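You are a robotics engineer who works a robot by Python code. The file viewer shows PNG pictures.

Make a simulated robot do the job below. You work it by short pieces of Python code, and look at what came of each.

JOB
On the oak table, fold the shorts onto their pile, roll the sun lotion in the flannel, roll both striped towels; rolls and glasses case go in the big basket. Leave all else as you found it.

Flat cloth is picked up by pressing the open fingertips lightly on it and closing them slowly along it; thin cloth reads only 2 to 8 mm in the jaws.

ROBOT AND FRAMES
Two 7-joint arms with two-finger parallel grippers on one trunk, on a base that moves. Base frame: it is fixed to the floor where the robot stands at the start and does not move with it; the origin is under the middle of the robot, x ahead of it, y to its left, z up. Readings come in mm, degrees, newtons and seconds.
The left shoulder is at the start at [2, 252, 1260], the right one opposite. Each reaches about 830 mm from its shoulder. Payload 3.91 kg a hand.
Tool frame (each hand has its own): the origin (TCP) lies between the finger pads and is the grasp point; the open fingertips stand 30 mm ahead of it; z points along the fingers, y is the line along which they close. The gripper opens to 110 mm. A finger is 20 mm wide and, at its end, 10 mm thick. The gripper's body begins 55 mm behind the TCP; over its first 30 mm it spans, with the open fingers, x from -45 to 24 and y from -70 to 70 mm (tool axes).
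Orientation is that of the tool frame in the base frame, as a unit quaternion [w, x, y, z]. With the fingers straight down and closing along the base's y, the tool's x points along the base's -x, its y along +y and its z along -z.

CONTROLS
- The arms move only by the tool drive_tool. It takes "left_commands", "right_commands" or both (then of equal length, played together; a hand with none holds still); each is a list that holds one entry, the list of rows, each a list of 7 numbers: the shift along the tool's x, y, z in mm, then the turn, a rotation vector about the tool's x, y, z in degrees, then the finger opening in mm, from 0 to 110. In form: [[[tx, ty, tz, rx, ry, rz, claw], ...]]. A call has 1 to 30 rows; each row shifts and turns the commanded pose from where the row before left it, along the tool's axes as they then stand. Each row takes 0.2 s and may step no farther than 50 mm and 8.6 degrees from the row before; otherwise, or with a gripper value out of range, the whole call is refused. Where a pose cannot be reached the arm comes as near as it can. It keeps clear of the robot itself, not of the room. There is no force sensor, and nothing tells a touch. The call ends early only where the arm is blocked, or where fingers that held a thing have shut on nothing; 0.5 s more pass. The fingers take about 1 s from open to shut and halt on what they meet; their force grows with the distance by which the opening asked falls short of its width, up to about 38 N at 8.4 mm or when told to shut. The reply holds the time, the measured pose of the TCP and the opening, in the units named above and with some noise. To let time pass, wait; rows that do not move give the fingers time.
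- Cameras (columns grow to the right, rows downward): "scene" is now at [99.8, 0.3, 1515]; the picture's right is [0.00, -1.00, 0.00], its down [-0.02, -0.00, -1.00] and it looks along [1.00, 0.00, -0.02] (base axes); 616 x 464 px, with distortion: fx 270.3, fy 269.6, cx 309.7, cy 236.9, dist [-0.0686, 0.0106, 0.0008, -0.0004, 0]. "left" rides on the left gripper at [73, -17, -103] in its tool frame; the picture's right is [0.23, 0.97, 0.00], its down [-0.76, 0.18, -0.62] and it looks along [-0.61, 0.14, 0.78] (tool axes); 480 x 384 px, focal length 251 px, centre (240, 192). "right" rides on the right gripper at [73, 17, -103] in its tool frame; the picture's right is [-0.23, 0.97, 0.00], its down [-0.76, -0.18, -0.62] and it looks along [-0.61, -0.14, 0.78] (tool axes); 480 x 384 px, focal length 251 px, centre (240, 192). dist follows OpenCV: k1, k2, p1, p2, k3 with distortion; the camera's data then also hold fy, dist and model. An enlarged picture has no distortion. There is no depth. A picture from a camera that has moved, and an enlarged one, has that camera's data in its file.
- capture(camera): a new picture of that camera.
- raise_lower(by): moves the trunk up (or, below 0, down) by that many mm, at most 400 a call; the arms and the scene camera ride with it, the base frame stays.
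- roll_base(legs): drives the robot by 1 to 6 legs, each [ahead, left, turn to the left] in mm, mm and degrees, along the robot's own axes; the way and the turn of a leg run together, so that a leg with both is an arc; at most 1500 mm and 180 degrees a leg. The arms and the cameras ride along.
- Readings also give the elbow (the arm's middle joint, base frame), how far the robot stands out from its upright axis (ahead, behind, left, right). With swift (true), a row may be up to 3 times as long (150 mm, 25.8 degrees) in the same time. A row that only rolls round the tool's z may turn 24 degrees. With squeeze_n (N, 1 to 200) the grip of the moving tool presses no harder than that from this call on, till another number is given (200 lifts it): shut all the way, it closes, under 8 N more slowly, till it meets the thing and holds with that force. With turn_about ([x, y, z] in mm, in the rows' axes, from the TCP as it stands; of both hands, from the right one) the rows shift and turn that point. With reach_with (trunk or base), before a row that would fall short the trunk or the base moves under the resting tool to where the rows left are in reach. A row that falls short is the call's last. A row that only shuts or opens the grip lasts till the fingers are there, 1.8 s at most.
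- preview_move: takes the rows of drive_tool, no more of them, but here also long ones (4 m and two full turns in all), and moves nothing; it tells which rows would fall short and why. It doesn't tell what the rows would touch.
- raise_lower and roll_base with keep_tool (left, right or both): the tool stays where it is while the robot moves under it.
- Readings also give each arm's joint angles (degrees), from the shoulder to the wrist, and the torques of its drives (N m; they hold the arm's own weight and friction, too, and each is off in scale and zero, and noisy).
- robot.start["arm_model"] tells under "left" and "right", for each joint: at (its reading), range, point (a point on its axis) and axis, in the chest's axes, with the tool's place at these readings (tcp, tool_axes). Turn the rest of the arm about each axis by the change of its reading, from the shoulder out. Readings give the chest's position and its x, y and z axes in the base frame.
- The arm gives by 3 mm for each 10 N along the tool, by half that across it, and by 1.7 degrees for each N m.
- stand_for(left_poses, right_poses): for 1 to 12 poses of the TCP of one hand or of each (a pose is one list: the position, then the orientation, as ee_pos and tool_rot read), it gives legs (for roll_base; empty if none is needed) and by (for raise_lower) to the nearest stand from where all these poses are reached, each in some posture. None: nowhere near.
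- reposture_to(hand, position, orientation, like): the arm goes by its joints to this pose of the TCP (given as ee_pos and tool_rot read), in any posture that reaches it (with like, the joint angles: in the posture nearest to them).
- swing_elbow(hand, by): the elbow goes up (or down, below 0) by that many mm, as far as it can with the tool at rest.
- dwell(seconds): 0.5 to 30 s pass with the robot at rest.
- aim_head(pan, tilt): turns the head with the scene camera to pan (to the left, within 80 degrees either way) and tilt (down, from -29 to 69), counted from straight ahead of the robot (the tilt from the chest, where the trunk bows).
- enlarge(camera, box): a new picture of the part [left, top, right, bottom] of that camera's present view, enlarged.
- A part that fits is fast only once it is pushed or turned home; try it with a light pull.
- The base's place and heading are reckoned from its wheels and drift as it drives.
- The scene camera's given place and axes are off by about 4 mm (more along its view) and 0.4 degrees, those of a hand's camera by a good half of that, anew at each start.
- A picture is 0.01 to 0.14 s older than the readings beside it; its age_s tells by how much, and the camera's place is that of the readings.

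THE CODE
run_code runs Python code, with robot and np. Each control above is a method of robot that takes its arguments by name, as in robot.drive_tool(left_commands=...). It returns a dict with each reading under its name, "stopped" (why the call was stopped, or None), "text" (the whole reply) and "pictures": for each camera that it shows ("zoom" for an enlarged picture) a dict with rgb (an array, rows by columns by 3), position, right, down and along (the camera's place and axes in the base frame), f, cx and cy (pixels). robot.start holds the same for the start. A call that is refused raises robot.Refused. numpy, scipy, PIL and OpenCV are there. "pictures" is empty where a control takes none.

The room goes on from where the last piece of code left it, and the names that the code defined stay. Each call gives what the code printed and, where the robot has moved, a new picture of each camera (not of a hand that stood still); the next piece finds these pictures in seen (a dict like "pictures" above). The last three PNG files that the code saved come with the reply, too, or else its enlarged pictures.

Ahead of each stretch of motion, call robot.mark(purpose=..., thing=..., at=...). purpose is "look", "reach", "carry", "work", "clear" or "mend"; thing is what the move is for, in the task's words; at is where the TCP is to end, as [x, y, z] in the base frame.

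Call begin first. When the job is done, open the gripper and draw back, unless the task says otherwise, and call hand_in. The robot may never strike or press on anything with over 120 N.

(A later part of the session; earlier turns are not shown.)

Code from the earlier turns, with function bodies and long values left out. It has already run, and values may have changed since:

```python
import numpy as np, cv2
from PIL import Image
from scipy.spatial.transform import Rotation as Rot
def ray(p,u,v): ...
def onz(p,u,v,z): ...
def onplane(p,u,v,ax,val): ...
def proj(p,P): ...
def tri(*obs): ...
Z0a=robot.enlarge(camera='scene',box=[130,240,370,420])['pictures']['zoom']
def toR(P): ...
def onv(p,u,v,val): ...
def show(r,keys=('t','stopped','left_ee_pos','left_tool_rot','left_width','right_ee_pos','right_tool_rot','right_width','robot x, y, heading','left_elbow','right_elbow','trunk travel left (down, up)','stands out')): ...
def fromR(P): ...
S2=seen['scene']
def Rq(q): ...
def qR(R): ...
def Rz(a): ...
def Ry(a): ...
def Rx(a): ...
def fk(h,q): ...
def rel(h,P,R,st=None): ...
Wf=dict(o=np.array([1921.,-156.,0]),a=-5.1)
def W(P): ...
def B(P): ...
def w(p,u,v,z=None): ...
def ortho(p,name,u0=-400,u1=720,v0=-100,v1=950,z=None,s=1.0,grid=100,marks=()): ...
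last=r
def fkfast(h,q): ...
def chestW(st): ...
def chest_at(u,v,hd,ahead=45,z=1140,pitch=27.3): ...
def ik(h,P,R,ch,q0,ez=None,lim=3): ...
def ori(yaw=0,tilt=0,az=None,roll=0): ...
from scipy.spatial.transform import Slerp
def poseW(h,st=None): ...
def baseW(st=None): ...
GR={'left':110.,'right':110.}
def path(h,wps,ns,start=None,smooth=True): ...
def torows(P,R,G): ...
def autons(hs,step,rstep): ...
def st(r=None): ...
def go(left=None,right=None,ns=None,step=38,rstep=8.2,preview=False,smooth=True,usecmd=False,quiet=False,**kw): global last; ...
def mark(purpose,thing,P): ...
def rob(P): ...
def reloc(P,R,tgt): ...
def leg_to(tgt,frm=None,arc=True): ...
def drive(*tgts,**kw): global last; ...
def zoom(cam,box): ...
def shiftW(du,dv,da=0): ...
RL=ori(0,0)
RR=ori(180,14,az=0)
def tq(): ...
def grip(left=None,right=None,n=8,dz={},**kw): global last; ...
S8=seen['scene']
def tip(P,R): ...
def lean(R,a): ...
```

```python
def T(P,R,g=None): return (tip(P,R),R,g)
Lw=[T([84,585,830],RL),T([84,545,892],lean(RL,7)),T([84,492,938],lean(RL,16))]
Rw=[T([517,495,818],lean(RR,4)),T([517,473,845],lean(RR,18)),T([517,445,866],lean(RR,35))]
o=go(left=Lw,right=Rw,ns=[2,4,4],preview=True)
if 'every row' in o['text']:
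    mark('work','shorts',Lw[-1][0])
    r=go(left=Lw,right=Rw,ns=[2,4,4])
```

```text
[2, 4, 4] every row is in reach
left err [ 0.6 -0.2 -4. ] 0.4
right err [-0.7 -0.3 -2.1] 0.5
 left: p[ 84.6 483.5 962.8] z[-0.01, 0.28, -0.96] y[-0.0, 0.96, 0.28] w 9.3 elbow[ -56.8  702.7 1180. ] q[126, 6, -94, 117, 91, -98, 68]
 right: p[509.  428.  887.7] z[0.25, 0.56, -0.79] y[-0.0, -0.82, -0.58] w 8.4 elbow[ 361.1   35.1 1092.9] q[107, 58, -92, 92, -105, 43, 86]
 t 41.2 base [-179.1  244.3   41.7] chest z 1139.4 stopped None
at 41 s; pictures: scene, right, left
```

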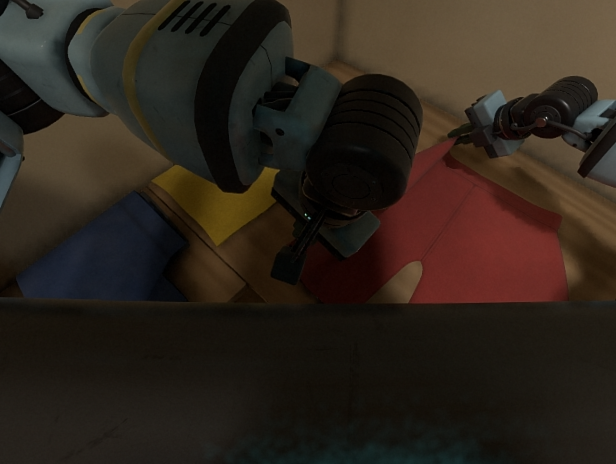

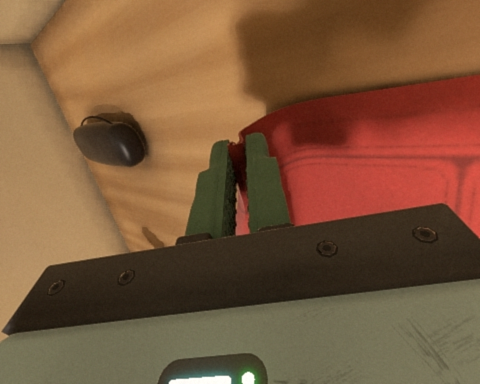

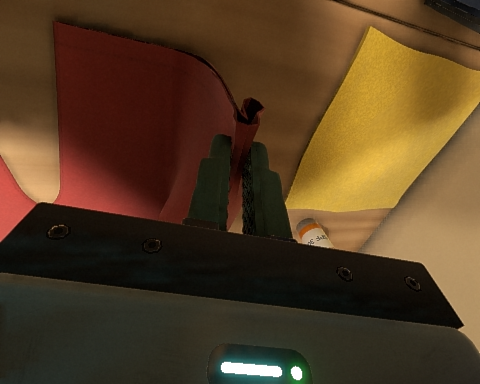

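```python
mark('work','shorts',[84,265,963])
u,v,h=baseW()
r=drive((u,v-220,h))
```

```text
legs [[-146.4, -164.3, 0.0]] took 2.3
 left: p[ 84.3 471.4 962.8] z[-0.01, 0.28, -0.96] y[-0.0, 0.96, 0.28] w 9.3 elbow[ -56.8  690.7 1179.8] q[126, 7, -94, 117, 91, -98, 68]
 right: p[509.5 415.7 887.7] z[0.25, 0.56, -0.79] y[-0.0, -0.82, -0.58] w 8.4 elbow[ 361.    23.  1094.1] q[107, 57, -92, 92, -105, 43, 86]
 t 43.5 base [-183.3  233.    41.5] chest z 1139.3 stopped stopped in leg 1: the robot was blocked (the scanner: something stands in an arm's way); the commanded pose is now the measured one
t: 43.5
left_ee_pos: [2040.1, 309.2, 962.8]
left_tool_rot: [0.003, 0.043, 0.989, 0.14]
left_width: 9.3
left_joint angles: [126.3, 6.6, -94.5, 116.7, 90.7, -98.0, 68.0]
left_joint torques: [9.82, 1.97, 9.49, -3.54, -0.17, -0.4, 0.3]
left_elbow: [1919.1, 540.1, 1179.8]
right_ee_pos: [2458.7, 215.9, 887.7]
right_tool_rot: [-0.294, 0.943, -0.082, 0.133]
right_width: 8.4
right_joint angles: [107.3, 57.
at 44 s; pictures: scene, right, left
```

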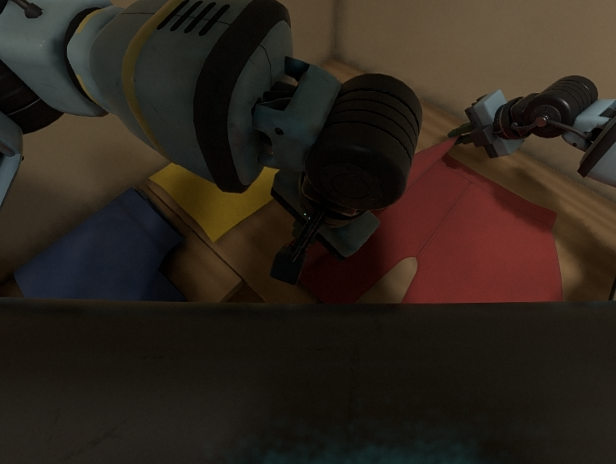

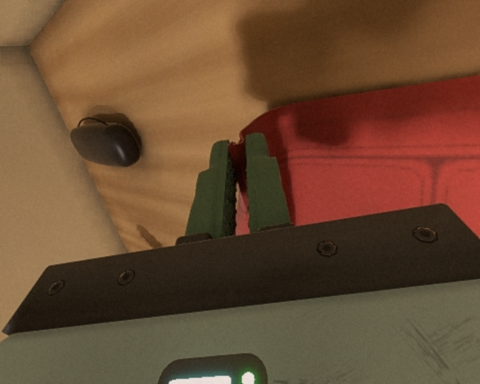

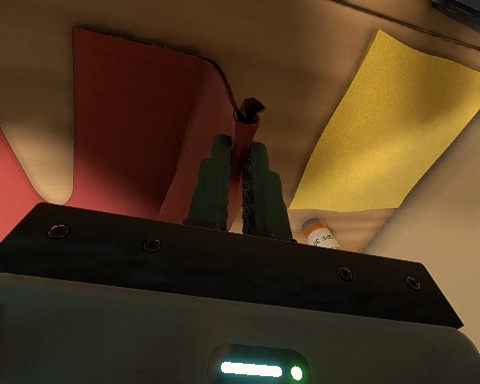

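```python
print(r['text'][-700:])
def wplane(p,u,v,ax,val):
    o,d=ray(p,u,v);o=W(o);d=Rz(Wf['a']).T@d;return o+d*(val-o[ax])/d[ax]
a=wplane(S2,327,156,0,700);print('back left',a)
print('front left',w(S2,329,170,a[2]),'front right',w(S2,430,172,a[2]),'basket',w(S2,347,169,a[2]),w(S2,412,170,a[2]))
print(W(tri((S2,329,170),(Z0a,529,89))[0]))
Image.fromarray(S2['rgb'][120:270,300:480]).resize((720,600),Image.BICUBIC).save('o1.png')
```

```text
0.1, 1179.8]
right_ee_pos: [2458.7, 215.9, 887.7]
right_tool_rot: [-0.294, 0.943, -0.082, 0.133]
right_width: 8.4
right_joint angles: [107.3, 57.4, -91.5, 91.6, -105.0, 43.4, 85.6]
right_joint torques: [15.42, 1.72, 8.31, 0.36, -0.07, -0.54, 0.12]
right_elbow: [2275.9, -162.1, 1094.1]
trunk travel left (down, up): [-394.0, 120.0]
robot x, y, heading: [1752.4, 95.5, 36.4]
stands out: [670.0, 290.0, 330.0, 580.0]
chest position: [1793.3, 123.5, 1139.3]
chest axes: [[0.7146, 0.5272, -0.4598], [-0.5937, 0.8047, 0.0], [0.37, 0.273, 0.888]]
head pan, tilt: [0.0, 62.1]
stopped in leg 1: the robot was blocked (the scanner: something stands in an arm's way); the commanded pose is now the measured one
back left [ 700.    -9.  1136.8]
front left [ 436.9   -6.2 1136.8] front right [ 426.2 -448.8 1136.8] basket [ 455.   -86.9 1136.8] [ 452.7 -377.1 1136.8]
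[ 553.5  -21.8 1107.7]
at 44 s; pictures: o1.png
```

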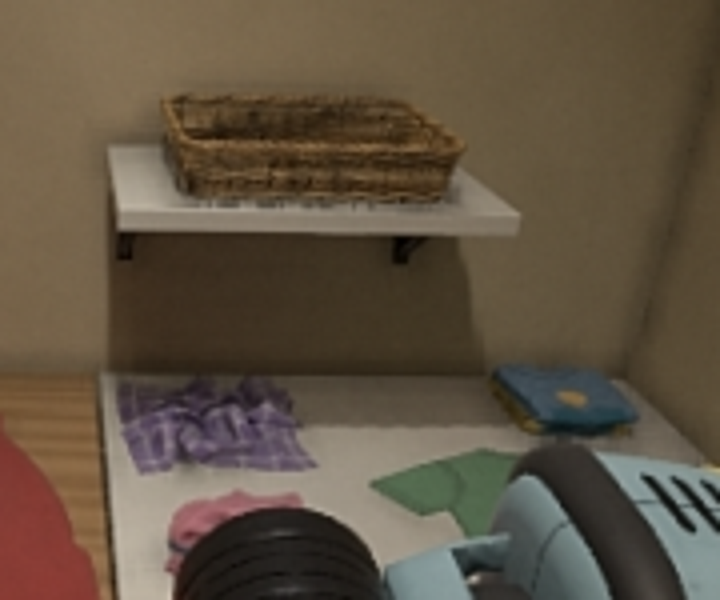

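```python
mark('work','shorts',[509,416,888])
r=robot.swing_elbow(hand='right',by=-115);last=r;st()
if W(last['right_elbow'])[2]<1010:
    mark('work','shorts',[84,265,963])
    u,v,h=baseW()
    r=drive((-181,v-207,h))
```

```text
left: p[ 84.3 471.5 962.7] z[-0.01, 0.28, -0.96] y[-0.0, 0.96, 0.28] w 9.3 elbow[ -56.8  690.7 1179.8] q[126, 7, -94, 117, 91, -98, 68]
 right: p[508.9 415.7 887.2] z[0.25, 0.56, -0.79] y[-0.01, -0.82, -0.58] w 8.4 elbow[328.7  38.3 977.1] q[72, 47, -39, 92, -121, 66, 74]
 t 45.3 base [-183.3  233.    41.5] chest z 1139.1 stopped None
legs [[-135.4, -156.6, 0.0]] took 2.4
 left: p[ 85.5 264.7 963.2] z[-0.01, 0.28, -0.96] y[-0.01, 0.96, 0.28] w 9.3 elbow[ -56.4  483.5 1180. ] q[126, 7, -94, 117, 91, -98, 68]
 right: p[510.8 210.  887.7] z[0.25, 0.56, -0.79] y[-0.01, -0.82, -0.58] w 8.4 elbow[ 331.  -168.2  977.9] q[73, 47, -39, 92, -121, 66, 74]
 t 47.7 base [-177.9   22.8   41.7] chest z 1139.2 stopped None
at 48 s; pictures: scene, right, left
```

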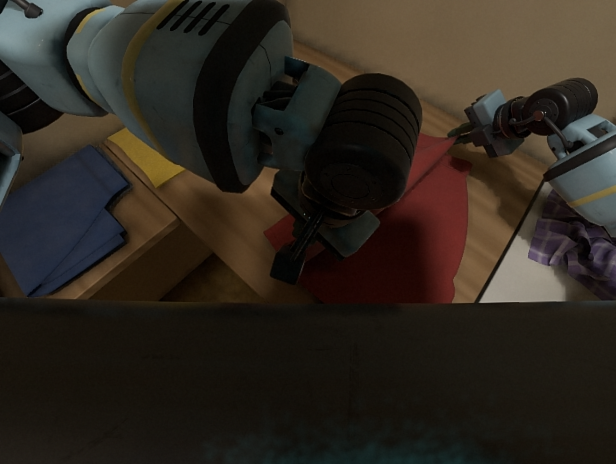

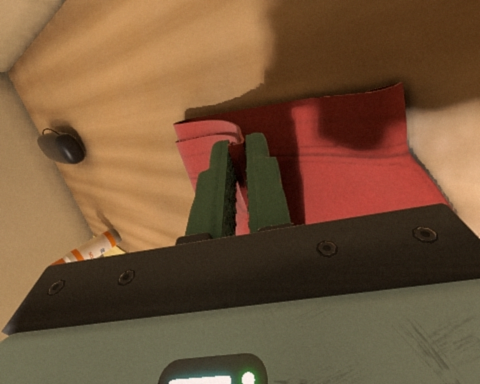

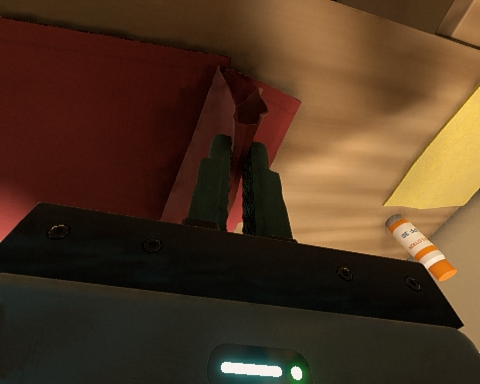

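```python
S9=seen['scene'];L9=seen['left'];R9=seen['right']
ortho(S9,'o1.png',u0=-50,u1=650,v1=650,v0=-50,s=1.0,z=808,grid=50)
ortho(L9,'o2.png',u0=-20,u1=300,v1=500,v0=0,s=1.6,z=808,grid=50)
print(w(R9,403,84,815),w(R9,409,150,812),w(R9,175,123,830), w(L9,301,101,808),w(L9,230,56,808))
mark('work','shorts',[85,265,963])
u,v,h=baseW()
r=drive((-183,-185,43),keep_tool='both')
```

```text
[536.3 151.5 815. ] [500.2 148.1 812. ] [535.1 326.9 830. ] [ 88.3 384.6 808. ] [ 58.3 293.6 808. ]
legs [[-143.8, -150.1, 1.3]] took 5.0
 left: p[ 85.6 267.  962.7] z[-0.01, 0.28, -0.96] y[-0.01, 0.96, 0.28] w 9.3 elbow[-185.5  355.8 1171. ] q[126, 30, -98, 107, 83, -94, 34]
 right: p[510.7 213.7 887.7] z[0.25, 0.56, -0.79] y[-0.0, -0.81, -0.58] w 8.4 elbow[ 306.2 -157.4 1015.2] q[93, 15, -46, 47, -130, 60, 68]
 t 52.7 base [-182.8 -181.2   43.1] chest z 1138.8 stopped None
at 53 s; pictures: scene, right, o1.png, o2.png
```

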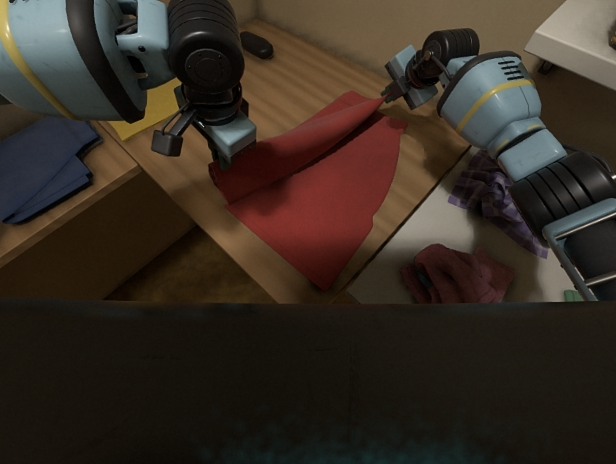

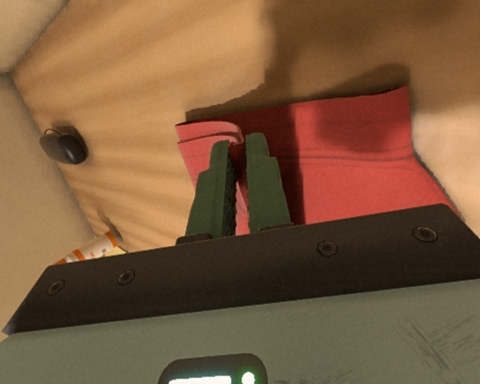

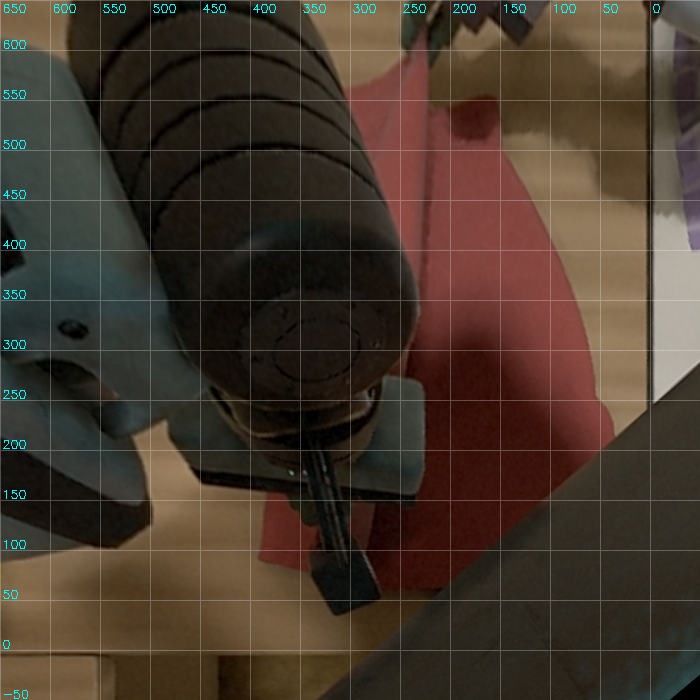

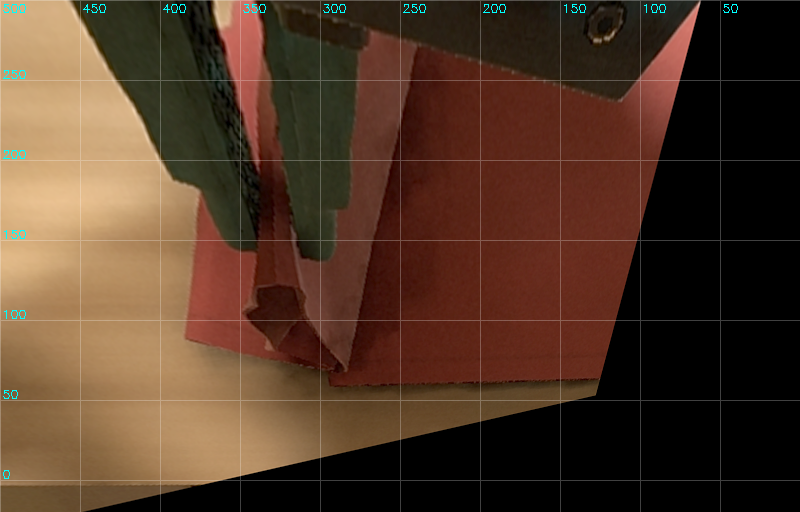

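```python
S10=seen['scene'];R10=seen['right']
Za=zoom('scene',[170,70,470,305])
ortho(Za,'o1.png',u0=-50,u1=650,v1=500,v0=-50,s=1.2,z=808,grid=50)
print(w(S10,324,290,808),w(S10,408,122,816),w(R10,408,86,816),w(S10,228,206,808))
```

```text
[ 71.8  22.  808. ] [551.5 157.8 816. ] [535.7 153.2 816. ] [ 68.7 292.9 808. ]
at 53 s; pictures: o1.png
```

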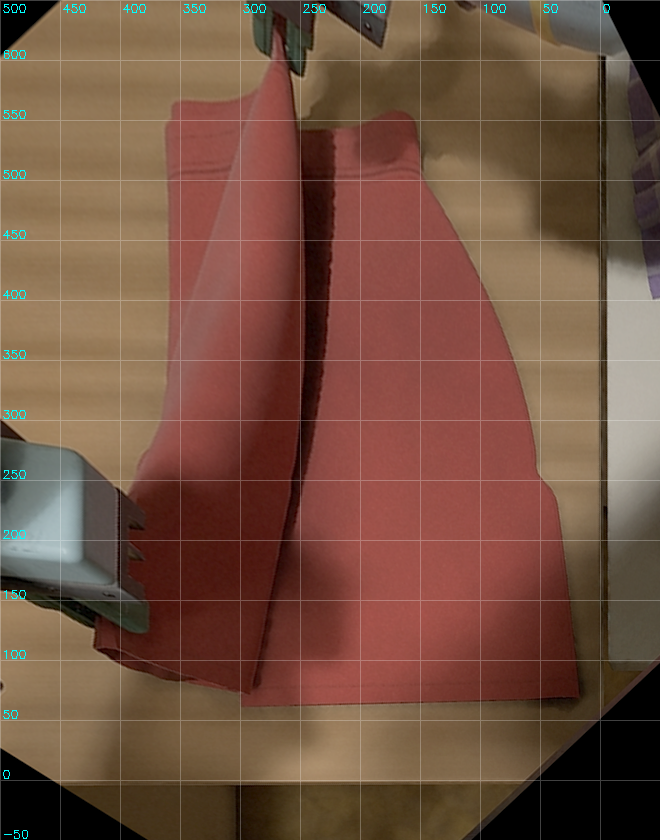

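```python
Lw=[T([86,205,945],lean(RL,26)),T([89,145,912],lean(RL,36)),T([91,106,862],lean(RL,43)),T([92,93,826],lean(RL,46))]
Rw=[T([517,225,861],lean(RR,39)),T([517,218,853],lean(RR,44)),T([517,209,840],lean(RR,48)),T([517,203,826],lean(RR,51))]
o=go(left=Lw,right=Rw,ns=[3,3,3,3],preview=True)
if 'every row' in o['text']:
    mark('work','shorts',Lw[-1][0])
    r=go(left=Lw,right=Rw,ns=[3,3,3,3])
```

```text
[3, 3, 3, 3] every row is in reach
left err [ 0.2 -0.1  1. ] 0.2
right err [-0.1 -0.2  0.1] 0.3
 left: p[ 92.2  71.4 847.8] z[0.0, 0.72, -0.7] y[-0.0, 0.7, 0.72] w 9.3 elbow[  -2.6  184.5 1134.9] q[121, -14, -119, 104, 75, -105, 77]
 right: p[509.6 180.2 844.4] z[0.24, 0.76, -0.61] y[-0.0, -0.63, -0.78] w 7.2 elbow[ 304.3 -227.   949.9] q[78, 23, -40, 61, -125, 44, 66]
 t 55.6 base [-182.9 -181.3   43.1] chest z 1138.6 stopped None
at 56 s; pictures: scene, right, left
```

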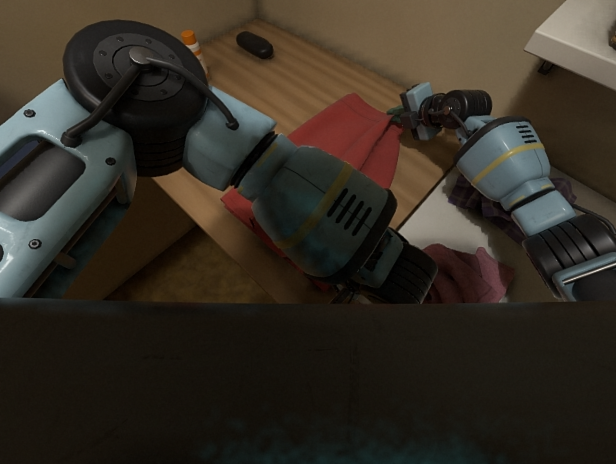

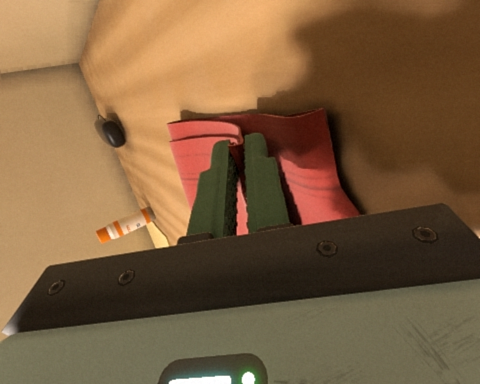

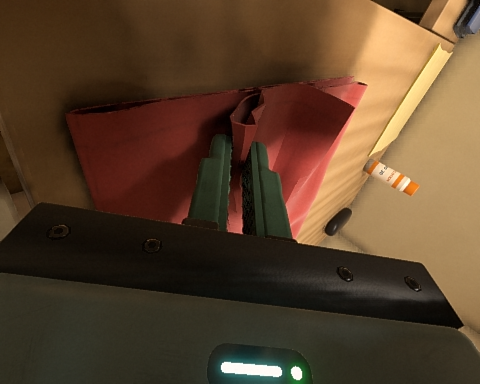

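```python
L11=seen['left'];R11=seen['right'];S11=seen['scene']
Za=zoom('left',[200,50,400,210]);Zb=zoom('scene',[200,70,440,250])
ortho(L11,'o2.png',u0=-20,u1=300,v1=500,v0=-20,s=1.6,z=809,grid=50)
Image.fromarray(np.clip(255*(Za['rgb']/255.)**0.6,0,255).astype(np.uint8)).resize((960,768)).save('o1.png')
Image.fromarray(np.clip(255*(Zb['rgb']/255.)**0.6,0,255).astype(np.uint8)).save('o3.png')
print(w(L11,67,113,808),w(L11,367,84,808),w(R11,325,108,816))
```

```text
[ 66.4  12.2 808. ] [ 68.3 331.  808. ] [537.8 146.9 816. ]
at 56 s; pictures: o2.png, o1.png, o3.png
```

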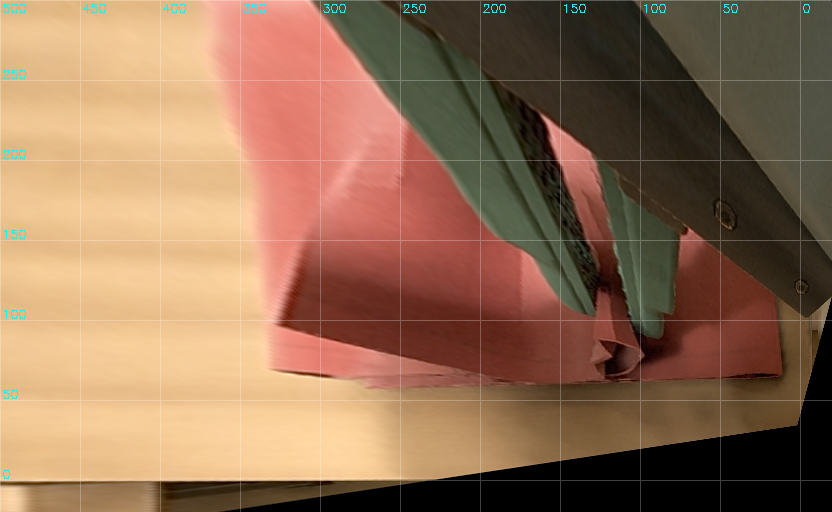

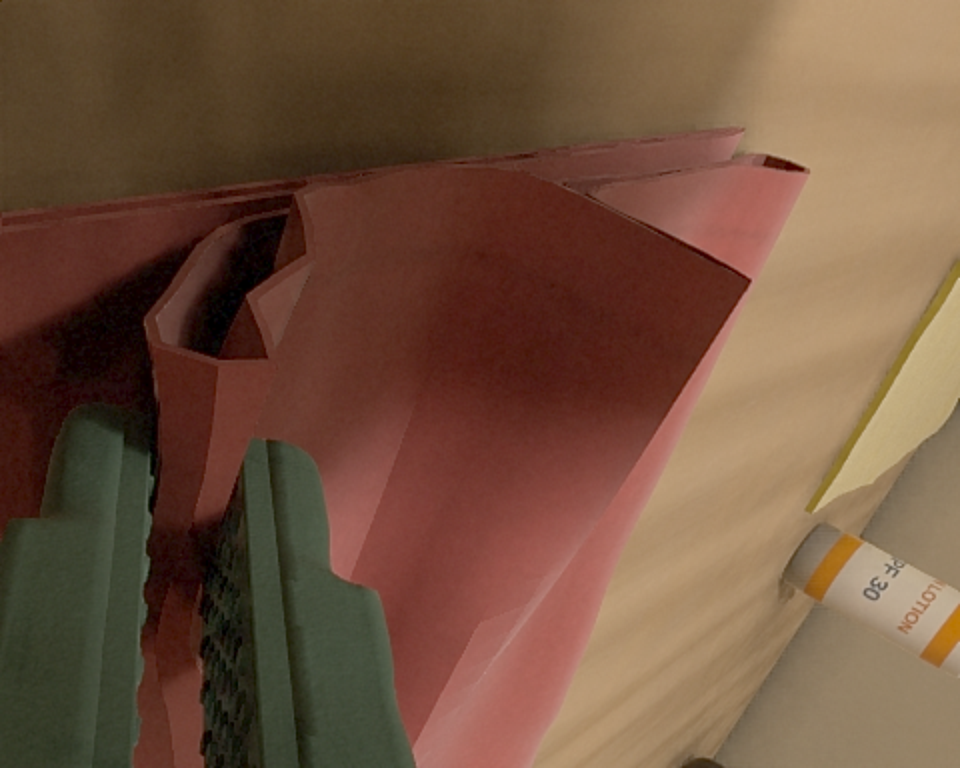

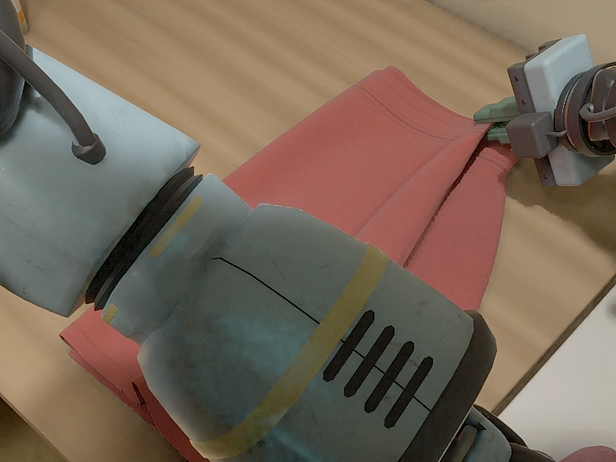

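```python
Rl=lean(RL,46);Rr=lean(RR,51)
Lw=[T([92,92,830],Rl,30),T([94,62,838],Rl,34),T([100,45,875],lean(RL,34),40)]
Rw=[T([517,202,831],Rr,28),T([517,175,842],Rr,32),T([505,150,880],lean(RR,40),40)]
o=go(left=Lw,right=Rw,ns=[3,3,3],preview=True)
if 'every row' in o['text']:
    mark('clear','shorts',Lw[-1][0])
    r=go(left=Lw,right=Rw,ns=[3,3,3])
```

```text
[3, 3, 3] every row is in reach
left err [ 0.4 -0.8 -0.5] 0.1
right err [-0.2 -0.2 -0.1] 0.3
 left: p[100.4  27.4 899.4] z[0.0, 0.56, -0.83] y[0.0, 0.83, 0.56] w 40.3 elbow[  -7.2  192.  1160. ] q[125, -12, -107, 106, 83, -103, 75]
 right: p[497.6 131.1 902.2] z[0.24, 0.62, -0.75] y[0.0, -0.77, -0.64] w 40.0 elbow[ 329.3 -261.8  976. ] q[82, 32, -42, 77, -128, 64, 76]
 t 58.6 base [-182.8 -181.3   43.1] chest z 1137.8 stopped None
at 59 s; pictures: scene, right, left
```

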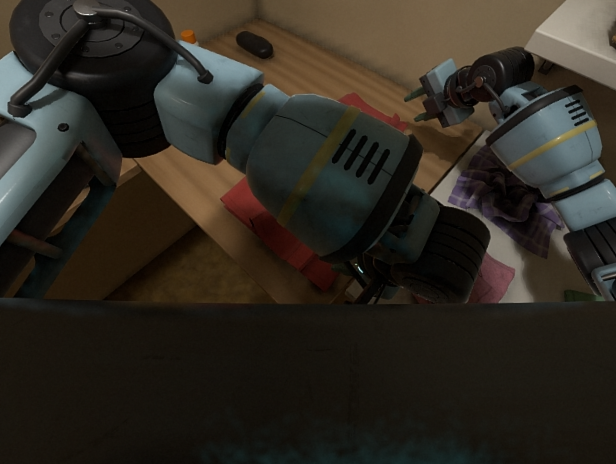

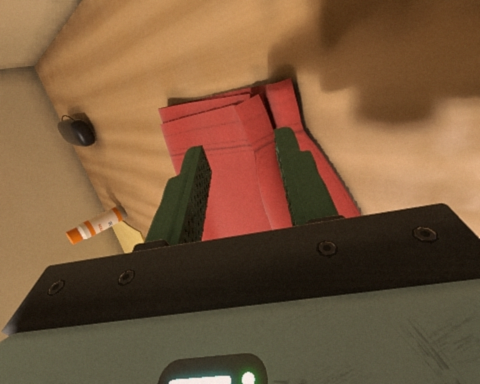

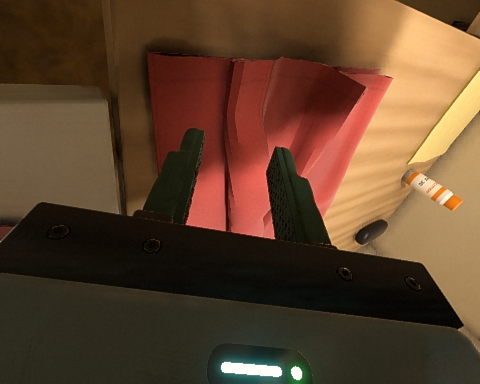

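```python
L12=seen['left'];R12=seen['right'];S12=seen['scene']
def gam(p,name,k=1.0,g=0.65):
    im=Image.fromarray(np.clip(255*(p['rgb']/255.)**g,0,255).astype(np.uint8))
    im.resize((int(im.width*k),int(im.height*k)),Image.BICUBIC).save(name)
Za=zoom('left',[135,30,405,246]);Zb=zoom('right',[150,60,370,236])
gam(Za,'o1.png',2);gam(Zb,'o3.png',2)
ortho(L12,'o2.png',u0=-20,u1=450,v1=420,v0=-20,s=1.6,z=811,grid=50)
```

```text
at 59 s; pictures: o1.png, o3.png, o2.png
```

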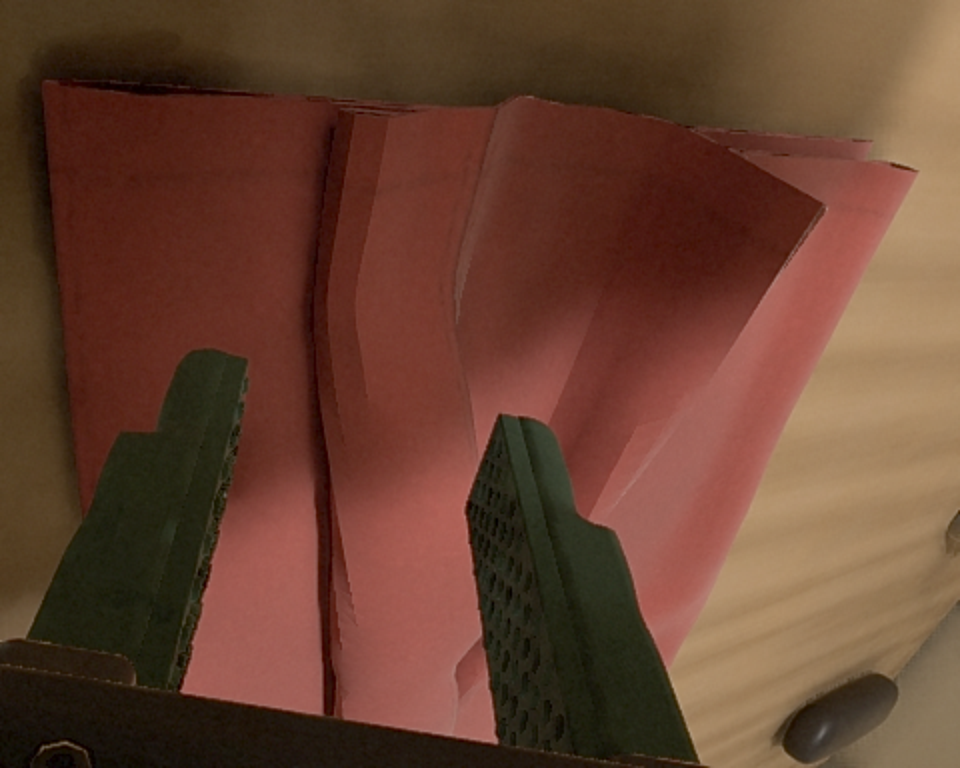

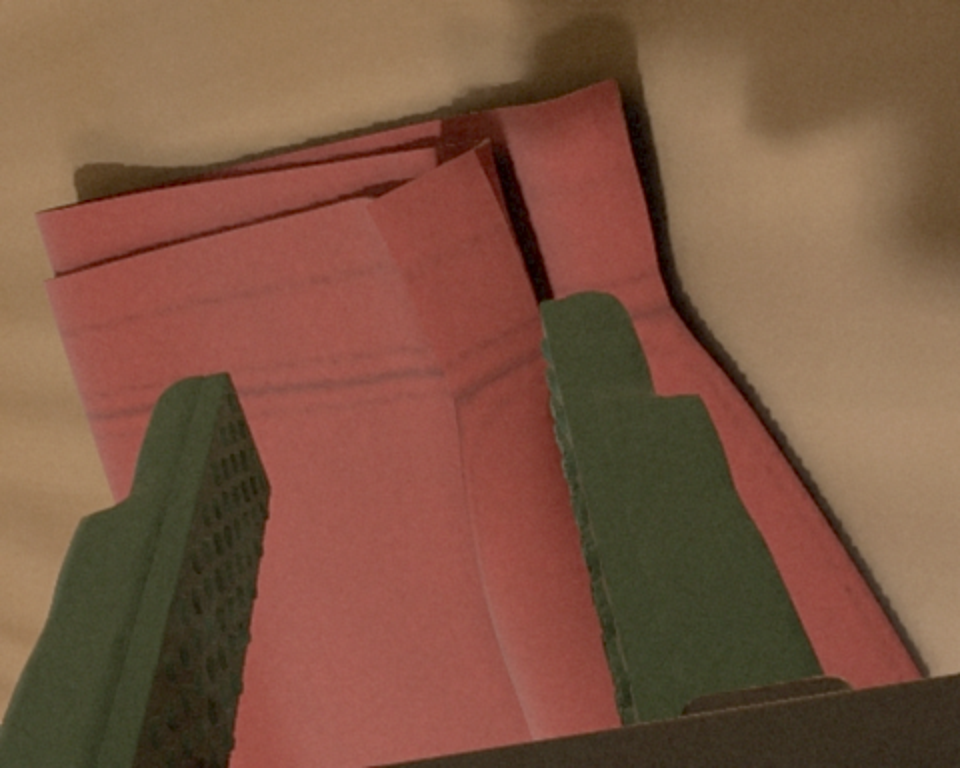

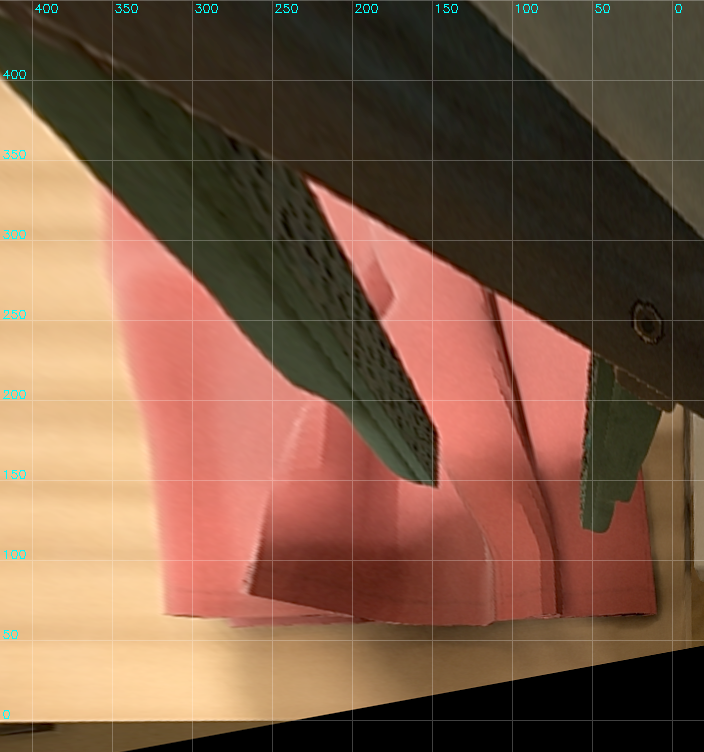

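```python
T2=(-200,130,0)
RV=ori(-90,0)
Lp=reloc([385,275,935],RV,T2);Rp=reloc([150,165,935],RV,T2)
print(Lp[0],Rp[0])
pl,Rl=poseW('left');pr,Rr=poseW('right')
def mid(Ra,Rb,t): return Slerp([0,1],Rot.from_matrix([Ra,Rb]))([t]).as_matrix()[0]
Lw=[([105,150,935],mid(Rl,Lp[1],0.4),60),([125,270,940],mid(Rl,Lp[1],0.75),90),(*Lp,110)]
Rw=[([390,110,905],lean(ori(210,8,az=0),28),60),([230,70,925],lean(ori(262,0),12),90),(*Rp,110)]
o=go(left=Lw,right=Rw,preview=True)
if 'every row' in o['text']:
    mark('mend','shorts',[150,165,935])
    r=go(left=Lw,right=Rw)
    if not r['stopped']: r=drive(T2)
```

```text
[145.3 324.3 935. ] [ 48.9  83.4 935. ]
[5, 7, 7] every row is in reach
left err [-1.4  0.   0.1] 0.5
right err [-0.3  0.5 -2.2] 0.5
 left: p[143.9 324.4 935.1] z[-0.0, 0.0, -1.0] y[0.73, 0.69, -0.0] w 109.9 elbow[-161.5  345.9 1162. ] q[125, 26, -102, 80, 98, -82, -37]
 right: p[ 48.6  83.9 932.8] z[0.01, -0.0, -1.0] y[0.73, 0.69, 0.0] w 109.9 elbow[ 290.1 -103.8 1090.1] q[110, 8, -85, 113, -95, 97, 14]
 t 62.9 base [-182.9 -181.3   43.1] chest z 1137.7 stopped None
legs [[100.8, 302.9, -43.1]] took 3.5
 left: p[380.6 285.9 934.6] z[-0.0, 0.0, -1.0] y[1.0, 0.03, -0.0] w 109.9 elbow[ 167.6  505.7 1161.9] q[125, 26, -102, 80, 98, -82, -37]
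 right: p[149.2 170.2 932.7] z[0.0, -0.0, -1.0] y[1.0, 0.02, 0.0] w 109.9 elbow[ 202.2 -131.7 1089. ] q[110, 8, -85, 113, -95, 97, 14]
 t 66.4 base [-198.4  125.7    1.3] chest z 1137.7 stopped None
at 66 s; pictures: scene, right, left
```

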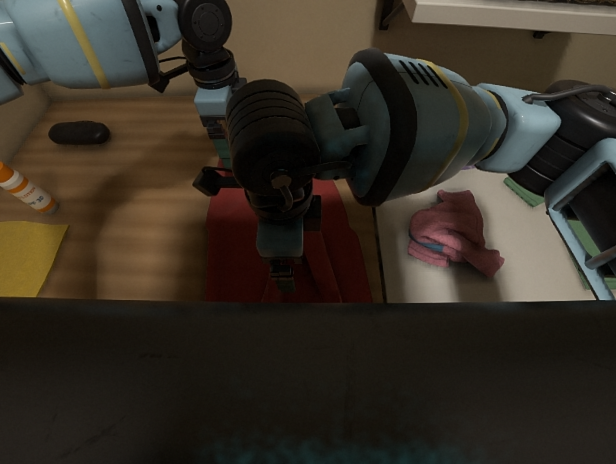

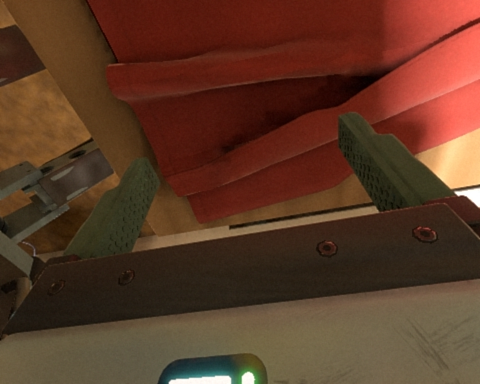

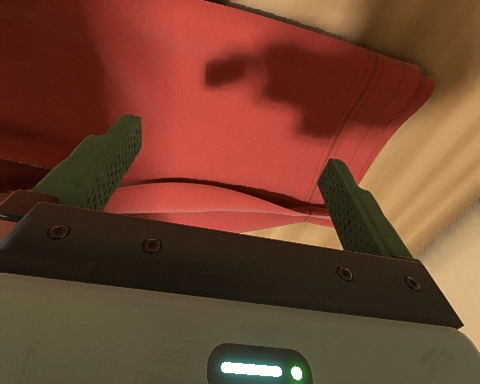

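```python
S13=seen['scene'];L13=seen['left'];R13=seen['right']
ortho(R13,'o1.png',u0=-20,u1=420,v1=360,v0=-60,s=1.8,z=818,grid=50)
ortho(L13,'o2.png',u0=150,u1=600,v1=420,v0=20,s=1.8,z=818,grid=50)
ortho(S13,'o3.png',u0=50,u1=720,v1=920,v0=-120,s=0.9,z=810,grid=50)
```

```text
at 66 s; pictures: o1.png, o2.png, o3.png
```

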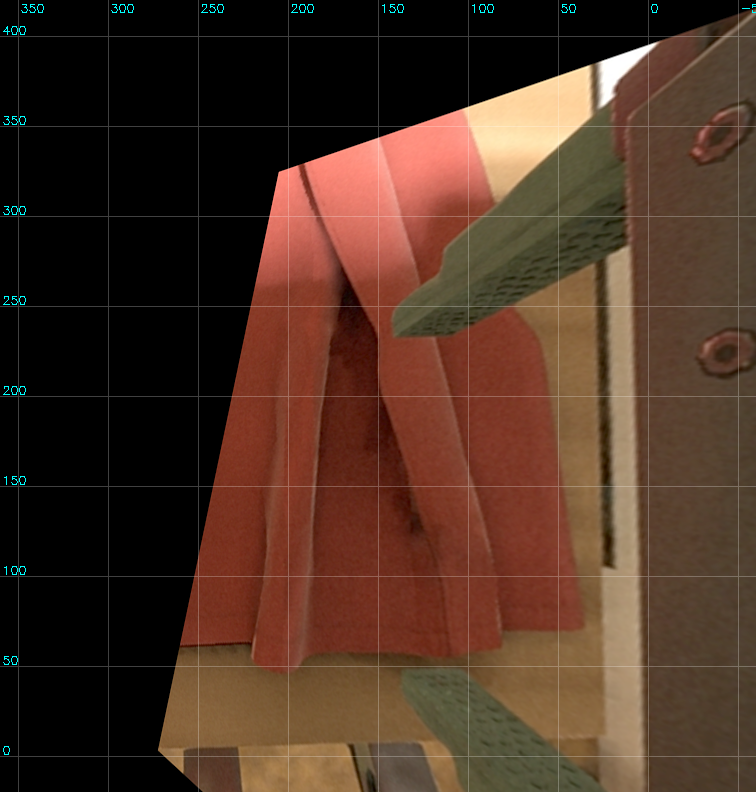

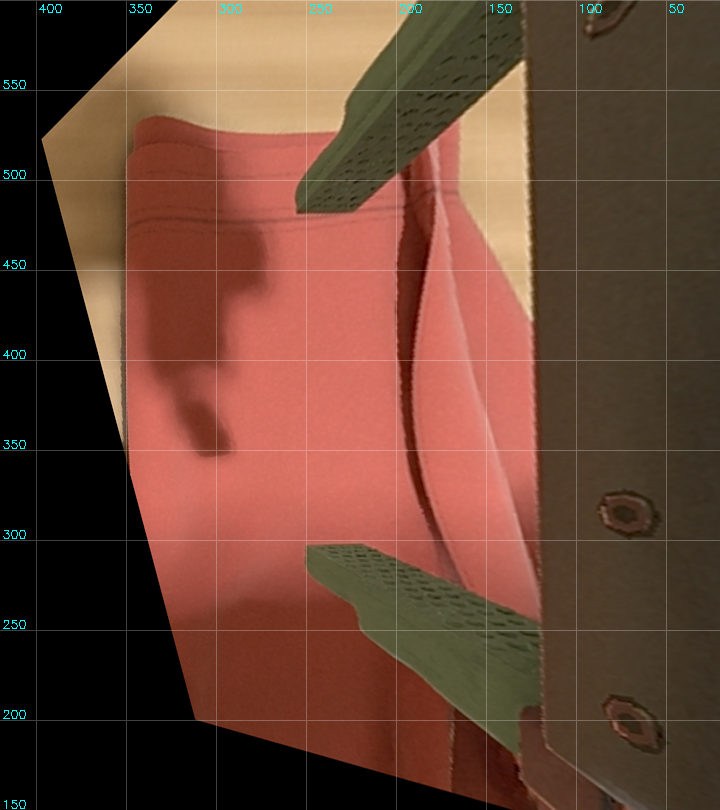

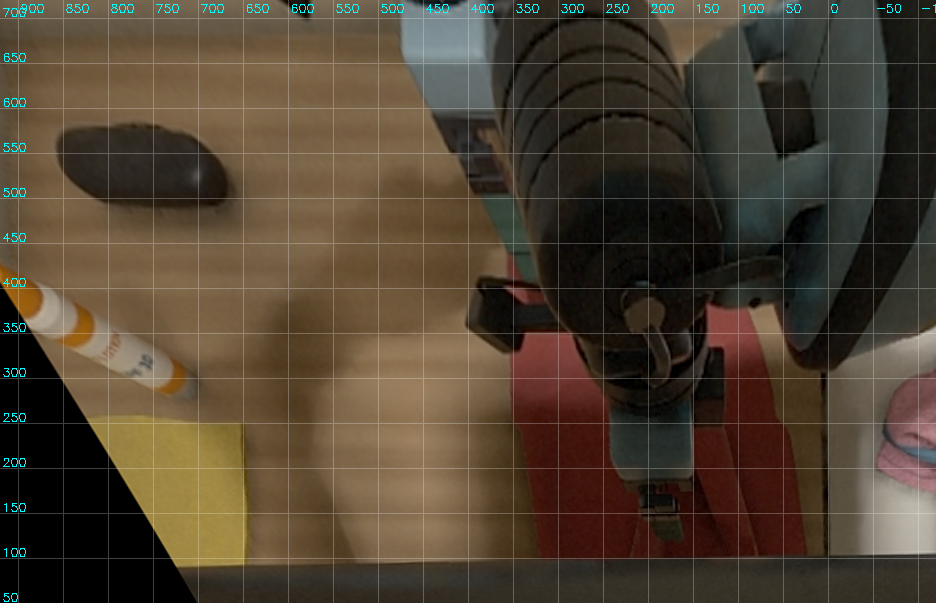

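```python
Lw=[T([393,240,850],RV),T([393,236,815],RV),T([393,170,815.5],RV),T([393,112,821],RV),T([385,100,870],RV)]
Rw=[T([146,171,850],RV),T([146,170,815],RV),T([146,112,815.5],RV),T([146,58,821],RV),T([160,50,870],RV)]
o=go(left=Lw,right=Rw,ns=[2,3,4,4,2],preview=True)
if 'every row' in o['text']:
    mark('mend','shorts',Lw[3][0])
    r=go(left=Lw,right=Rw,ns=[2,3,4,4,2])
```

```text
[2, 3, 4, 4, 2] every row is in reach
left err [ 0.  -0.4  0. ] 0.2
right err [-0.4  0.1  0.5] 0.3
 left: p[385.   99.6 900. ] z[-0.0, 0.0, -1.0] y[1.0, -0.0, -0.0] w 109.9 elbow[ 190.6  336.3 1131.1] q[119, -4, -102, 54, 98, -82, -34]
 right: p[159.6  50.1 900.5] z[0.0, -0.0, -1.0] y[1.0, 0.0, 0.0] w 109.9 elbow[ 173.4 -257.7 1084. ] q[109, 30, -89, 127, -98, 92, 8]
 t 69.9 base [-198.4  125.9    1.3] chest z 1137.8 stopped None
at 70 s; pictures: scene, right, left
```

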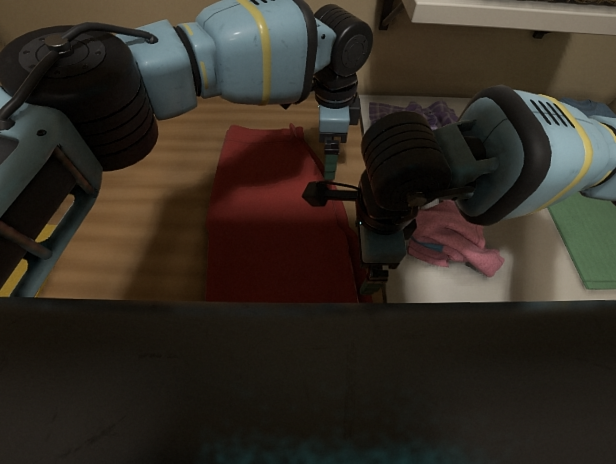

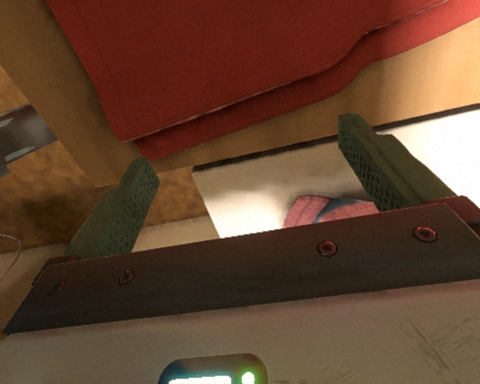

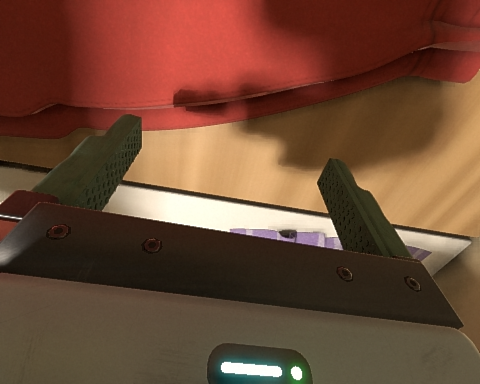

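```python
S14=seen['scene'];L14=seen['left'];R14=seen['right']
ortho(R14,'o1.png',u0=-20,u1=420,v1=260,v0=-60,s=1.6,z=813,grid=50)
ortho(L14,'o2.png',u0=150,u1=600,v1=300,v0=-20,s=1.6,z=813,grid=50)
Za=zoom('scene',[150,100,430,310])
ortho(Za,'o3.png',u0=50,u1=620,v1=450,v0=-60,s=1.4,z=813,grid=50)
```

```text
at 70 s; pictures: o1.png, o2.png, o3.png
```

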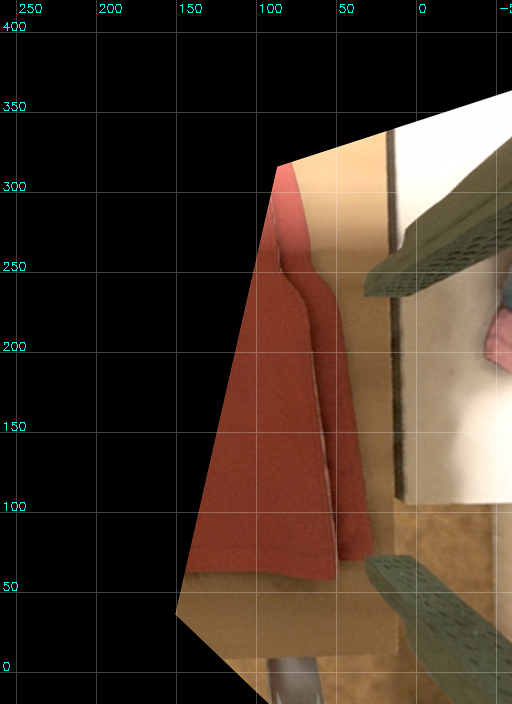

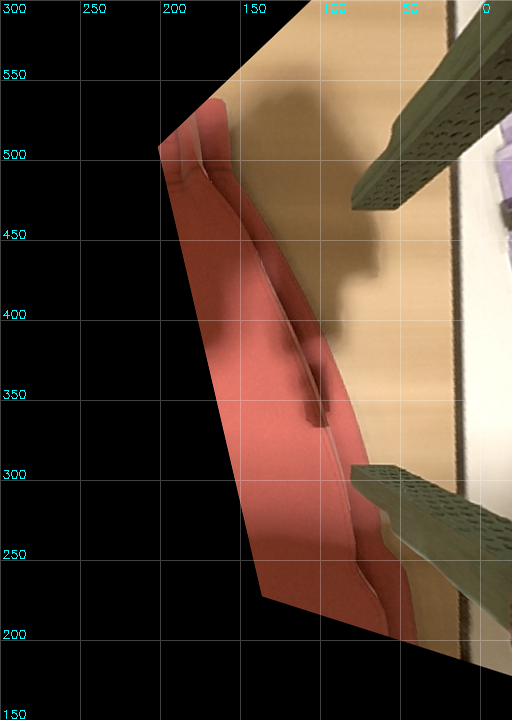

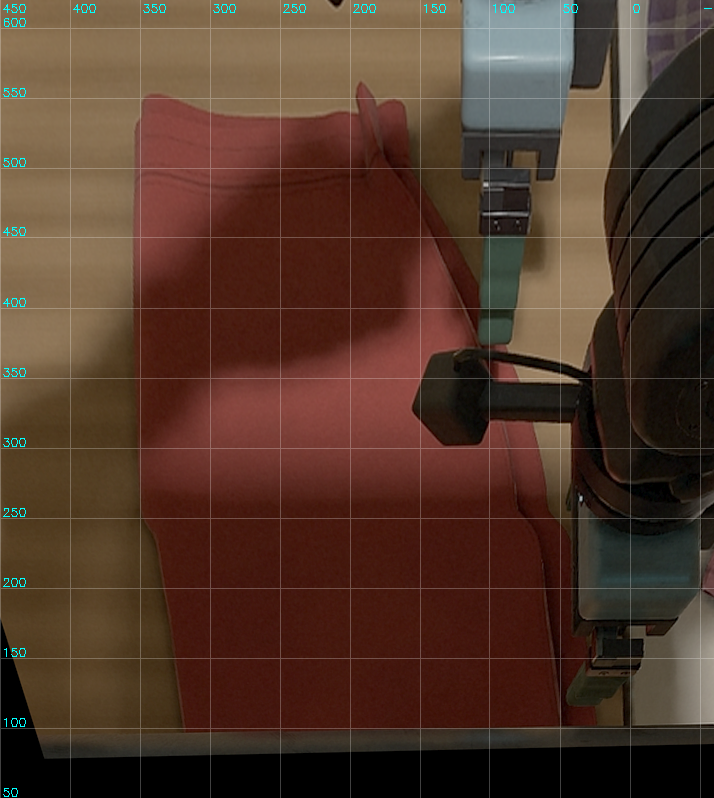

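```python
def tiltu(R,a): return Ry(-a)@R   # fingers swing towards +u
def anchor(A,R,wd,s=1): return np.array(A,float)-R@np.array([0,s*wd/2,30])
T3=(-275,168,0)
Rg=tiltu(RV,6)
Lp=reloc(anchor([112,268,868],Rg,64),Rg,T3);Rp=reloc(anchor([112,78,868],Rg,64),Rg,T3)
Lw=[([300,200,905],None,85),(*Lp,64)];Rw=[([158,45,900],None,85),(*Rp,64)]
o=go(left=Lw,right=Rw,preview=True)
if 'every row' in o['text']:
    mark('reach','shorts',[77,78,895])
    r=go(left=Lw,right=Rw,quiet=True)
    if not r['stopped']: r=drive(T3)
```

```text
[4, 5] every row is in reach
legs [[-76.1, 43.0, -1.3]] took 1.4
 left: p[ 77.5 269.1 894.7] z[0.1, -0.0, -0.99] y[0.99, 0.0, 0.1] w 64.1 elbow[  88.6  568.3 1159.1] q[124, 31, -107, 133, 80, -77, 13]
 right: p[ 78.2  78.8 894. ] z[0.11, 0.01, -0.99] y[0.99, -0.01, 0.11] w 64.1 elbow[  85.7 -230.4 1081.9] q[108, 31, -91, 132, -106, 92, 11]
 t 73.6 base [-273.8  169.9   -0.1] chest z 1139.5 stopped None
at 74 s; pictures: scene, right, left
```

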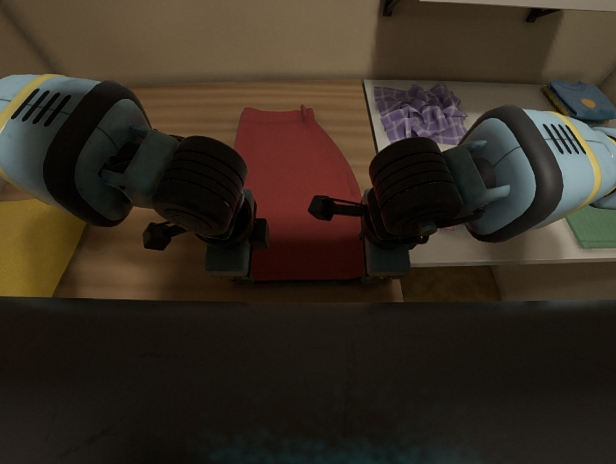

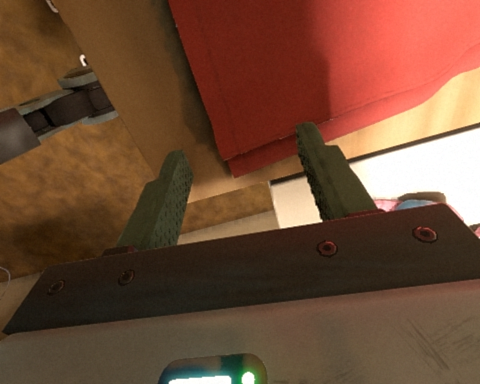

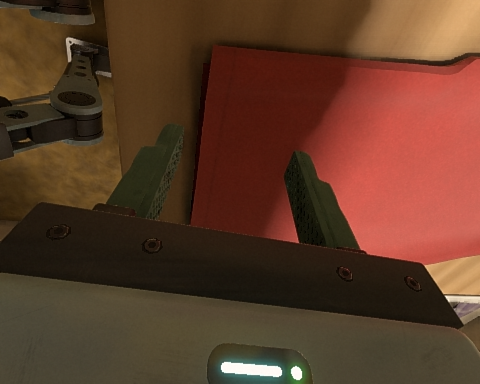

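```python
S15=seen['scene'];L15=seen['left'];R15=seen['right']
ortho(R15,'o1.png',u0=-20,u1=220,v1=200,v0=-20,s=2.5,z=809,grid=20)
ortho(L15,'o2.png',u0=-20,u1=220,v1=360,v0=140,s=2.5,z=809,grid=20)
Za=zoom('scene',[190,90,430,300])
ortho(Za,'o3.png',u0=-20,u1=620,v1=450,v0=-60,s=1.3,z=811,grid=50)
```

```text
at 74 s; pictures: o1.png, o2.png, o3.png
```

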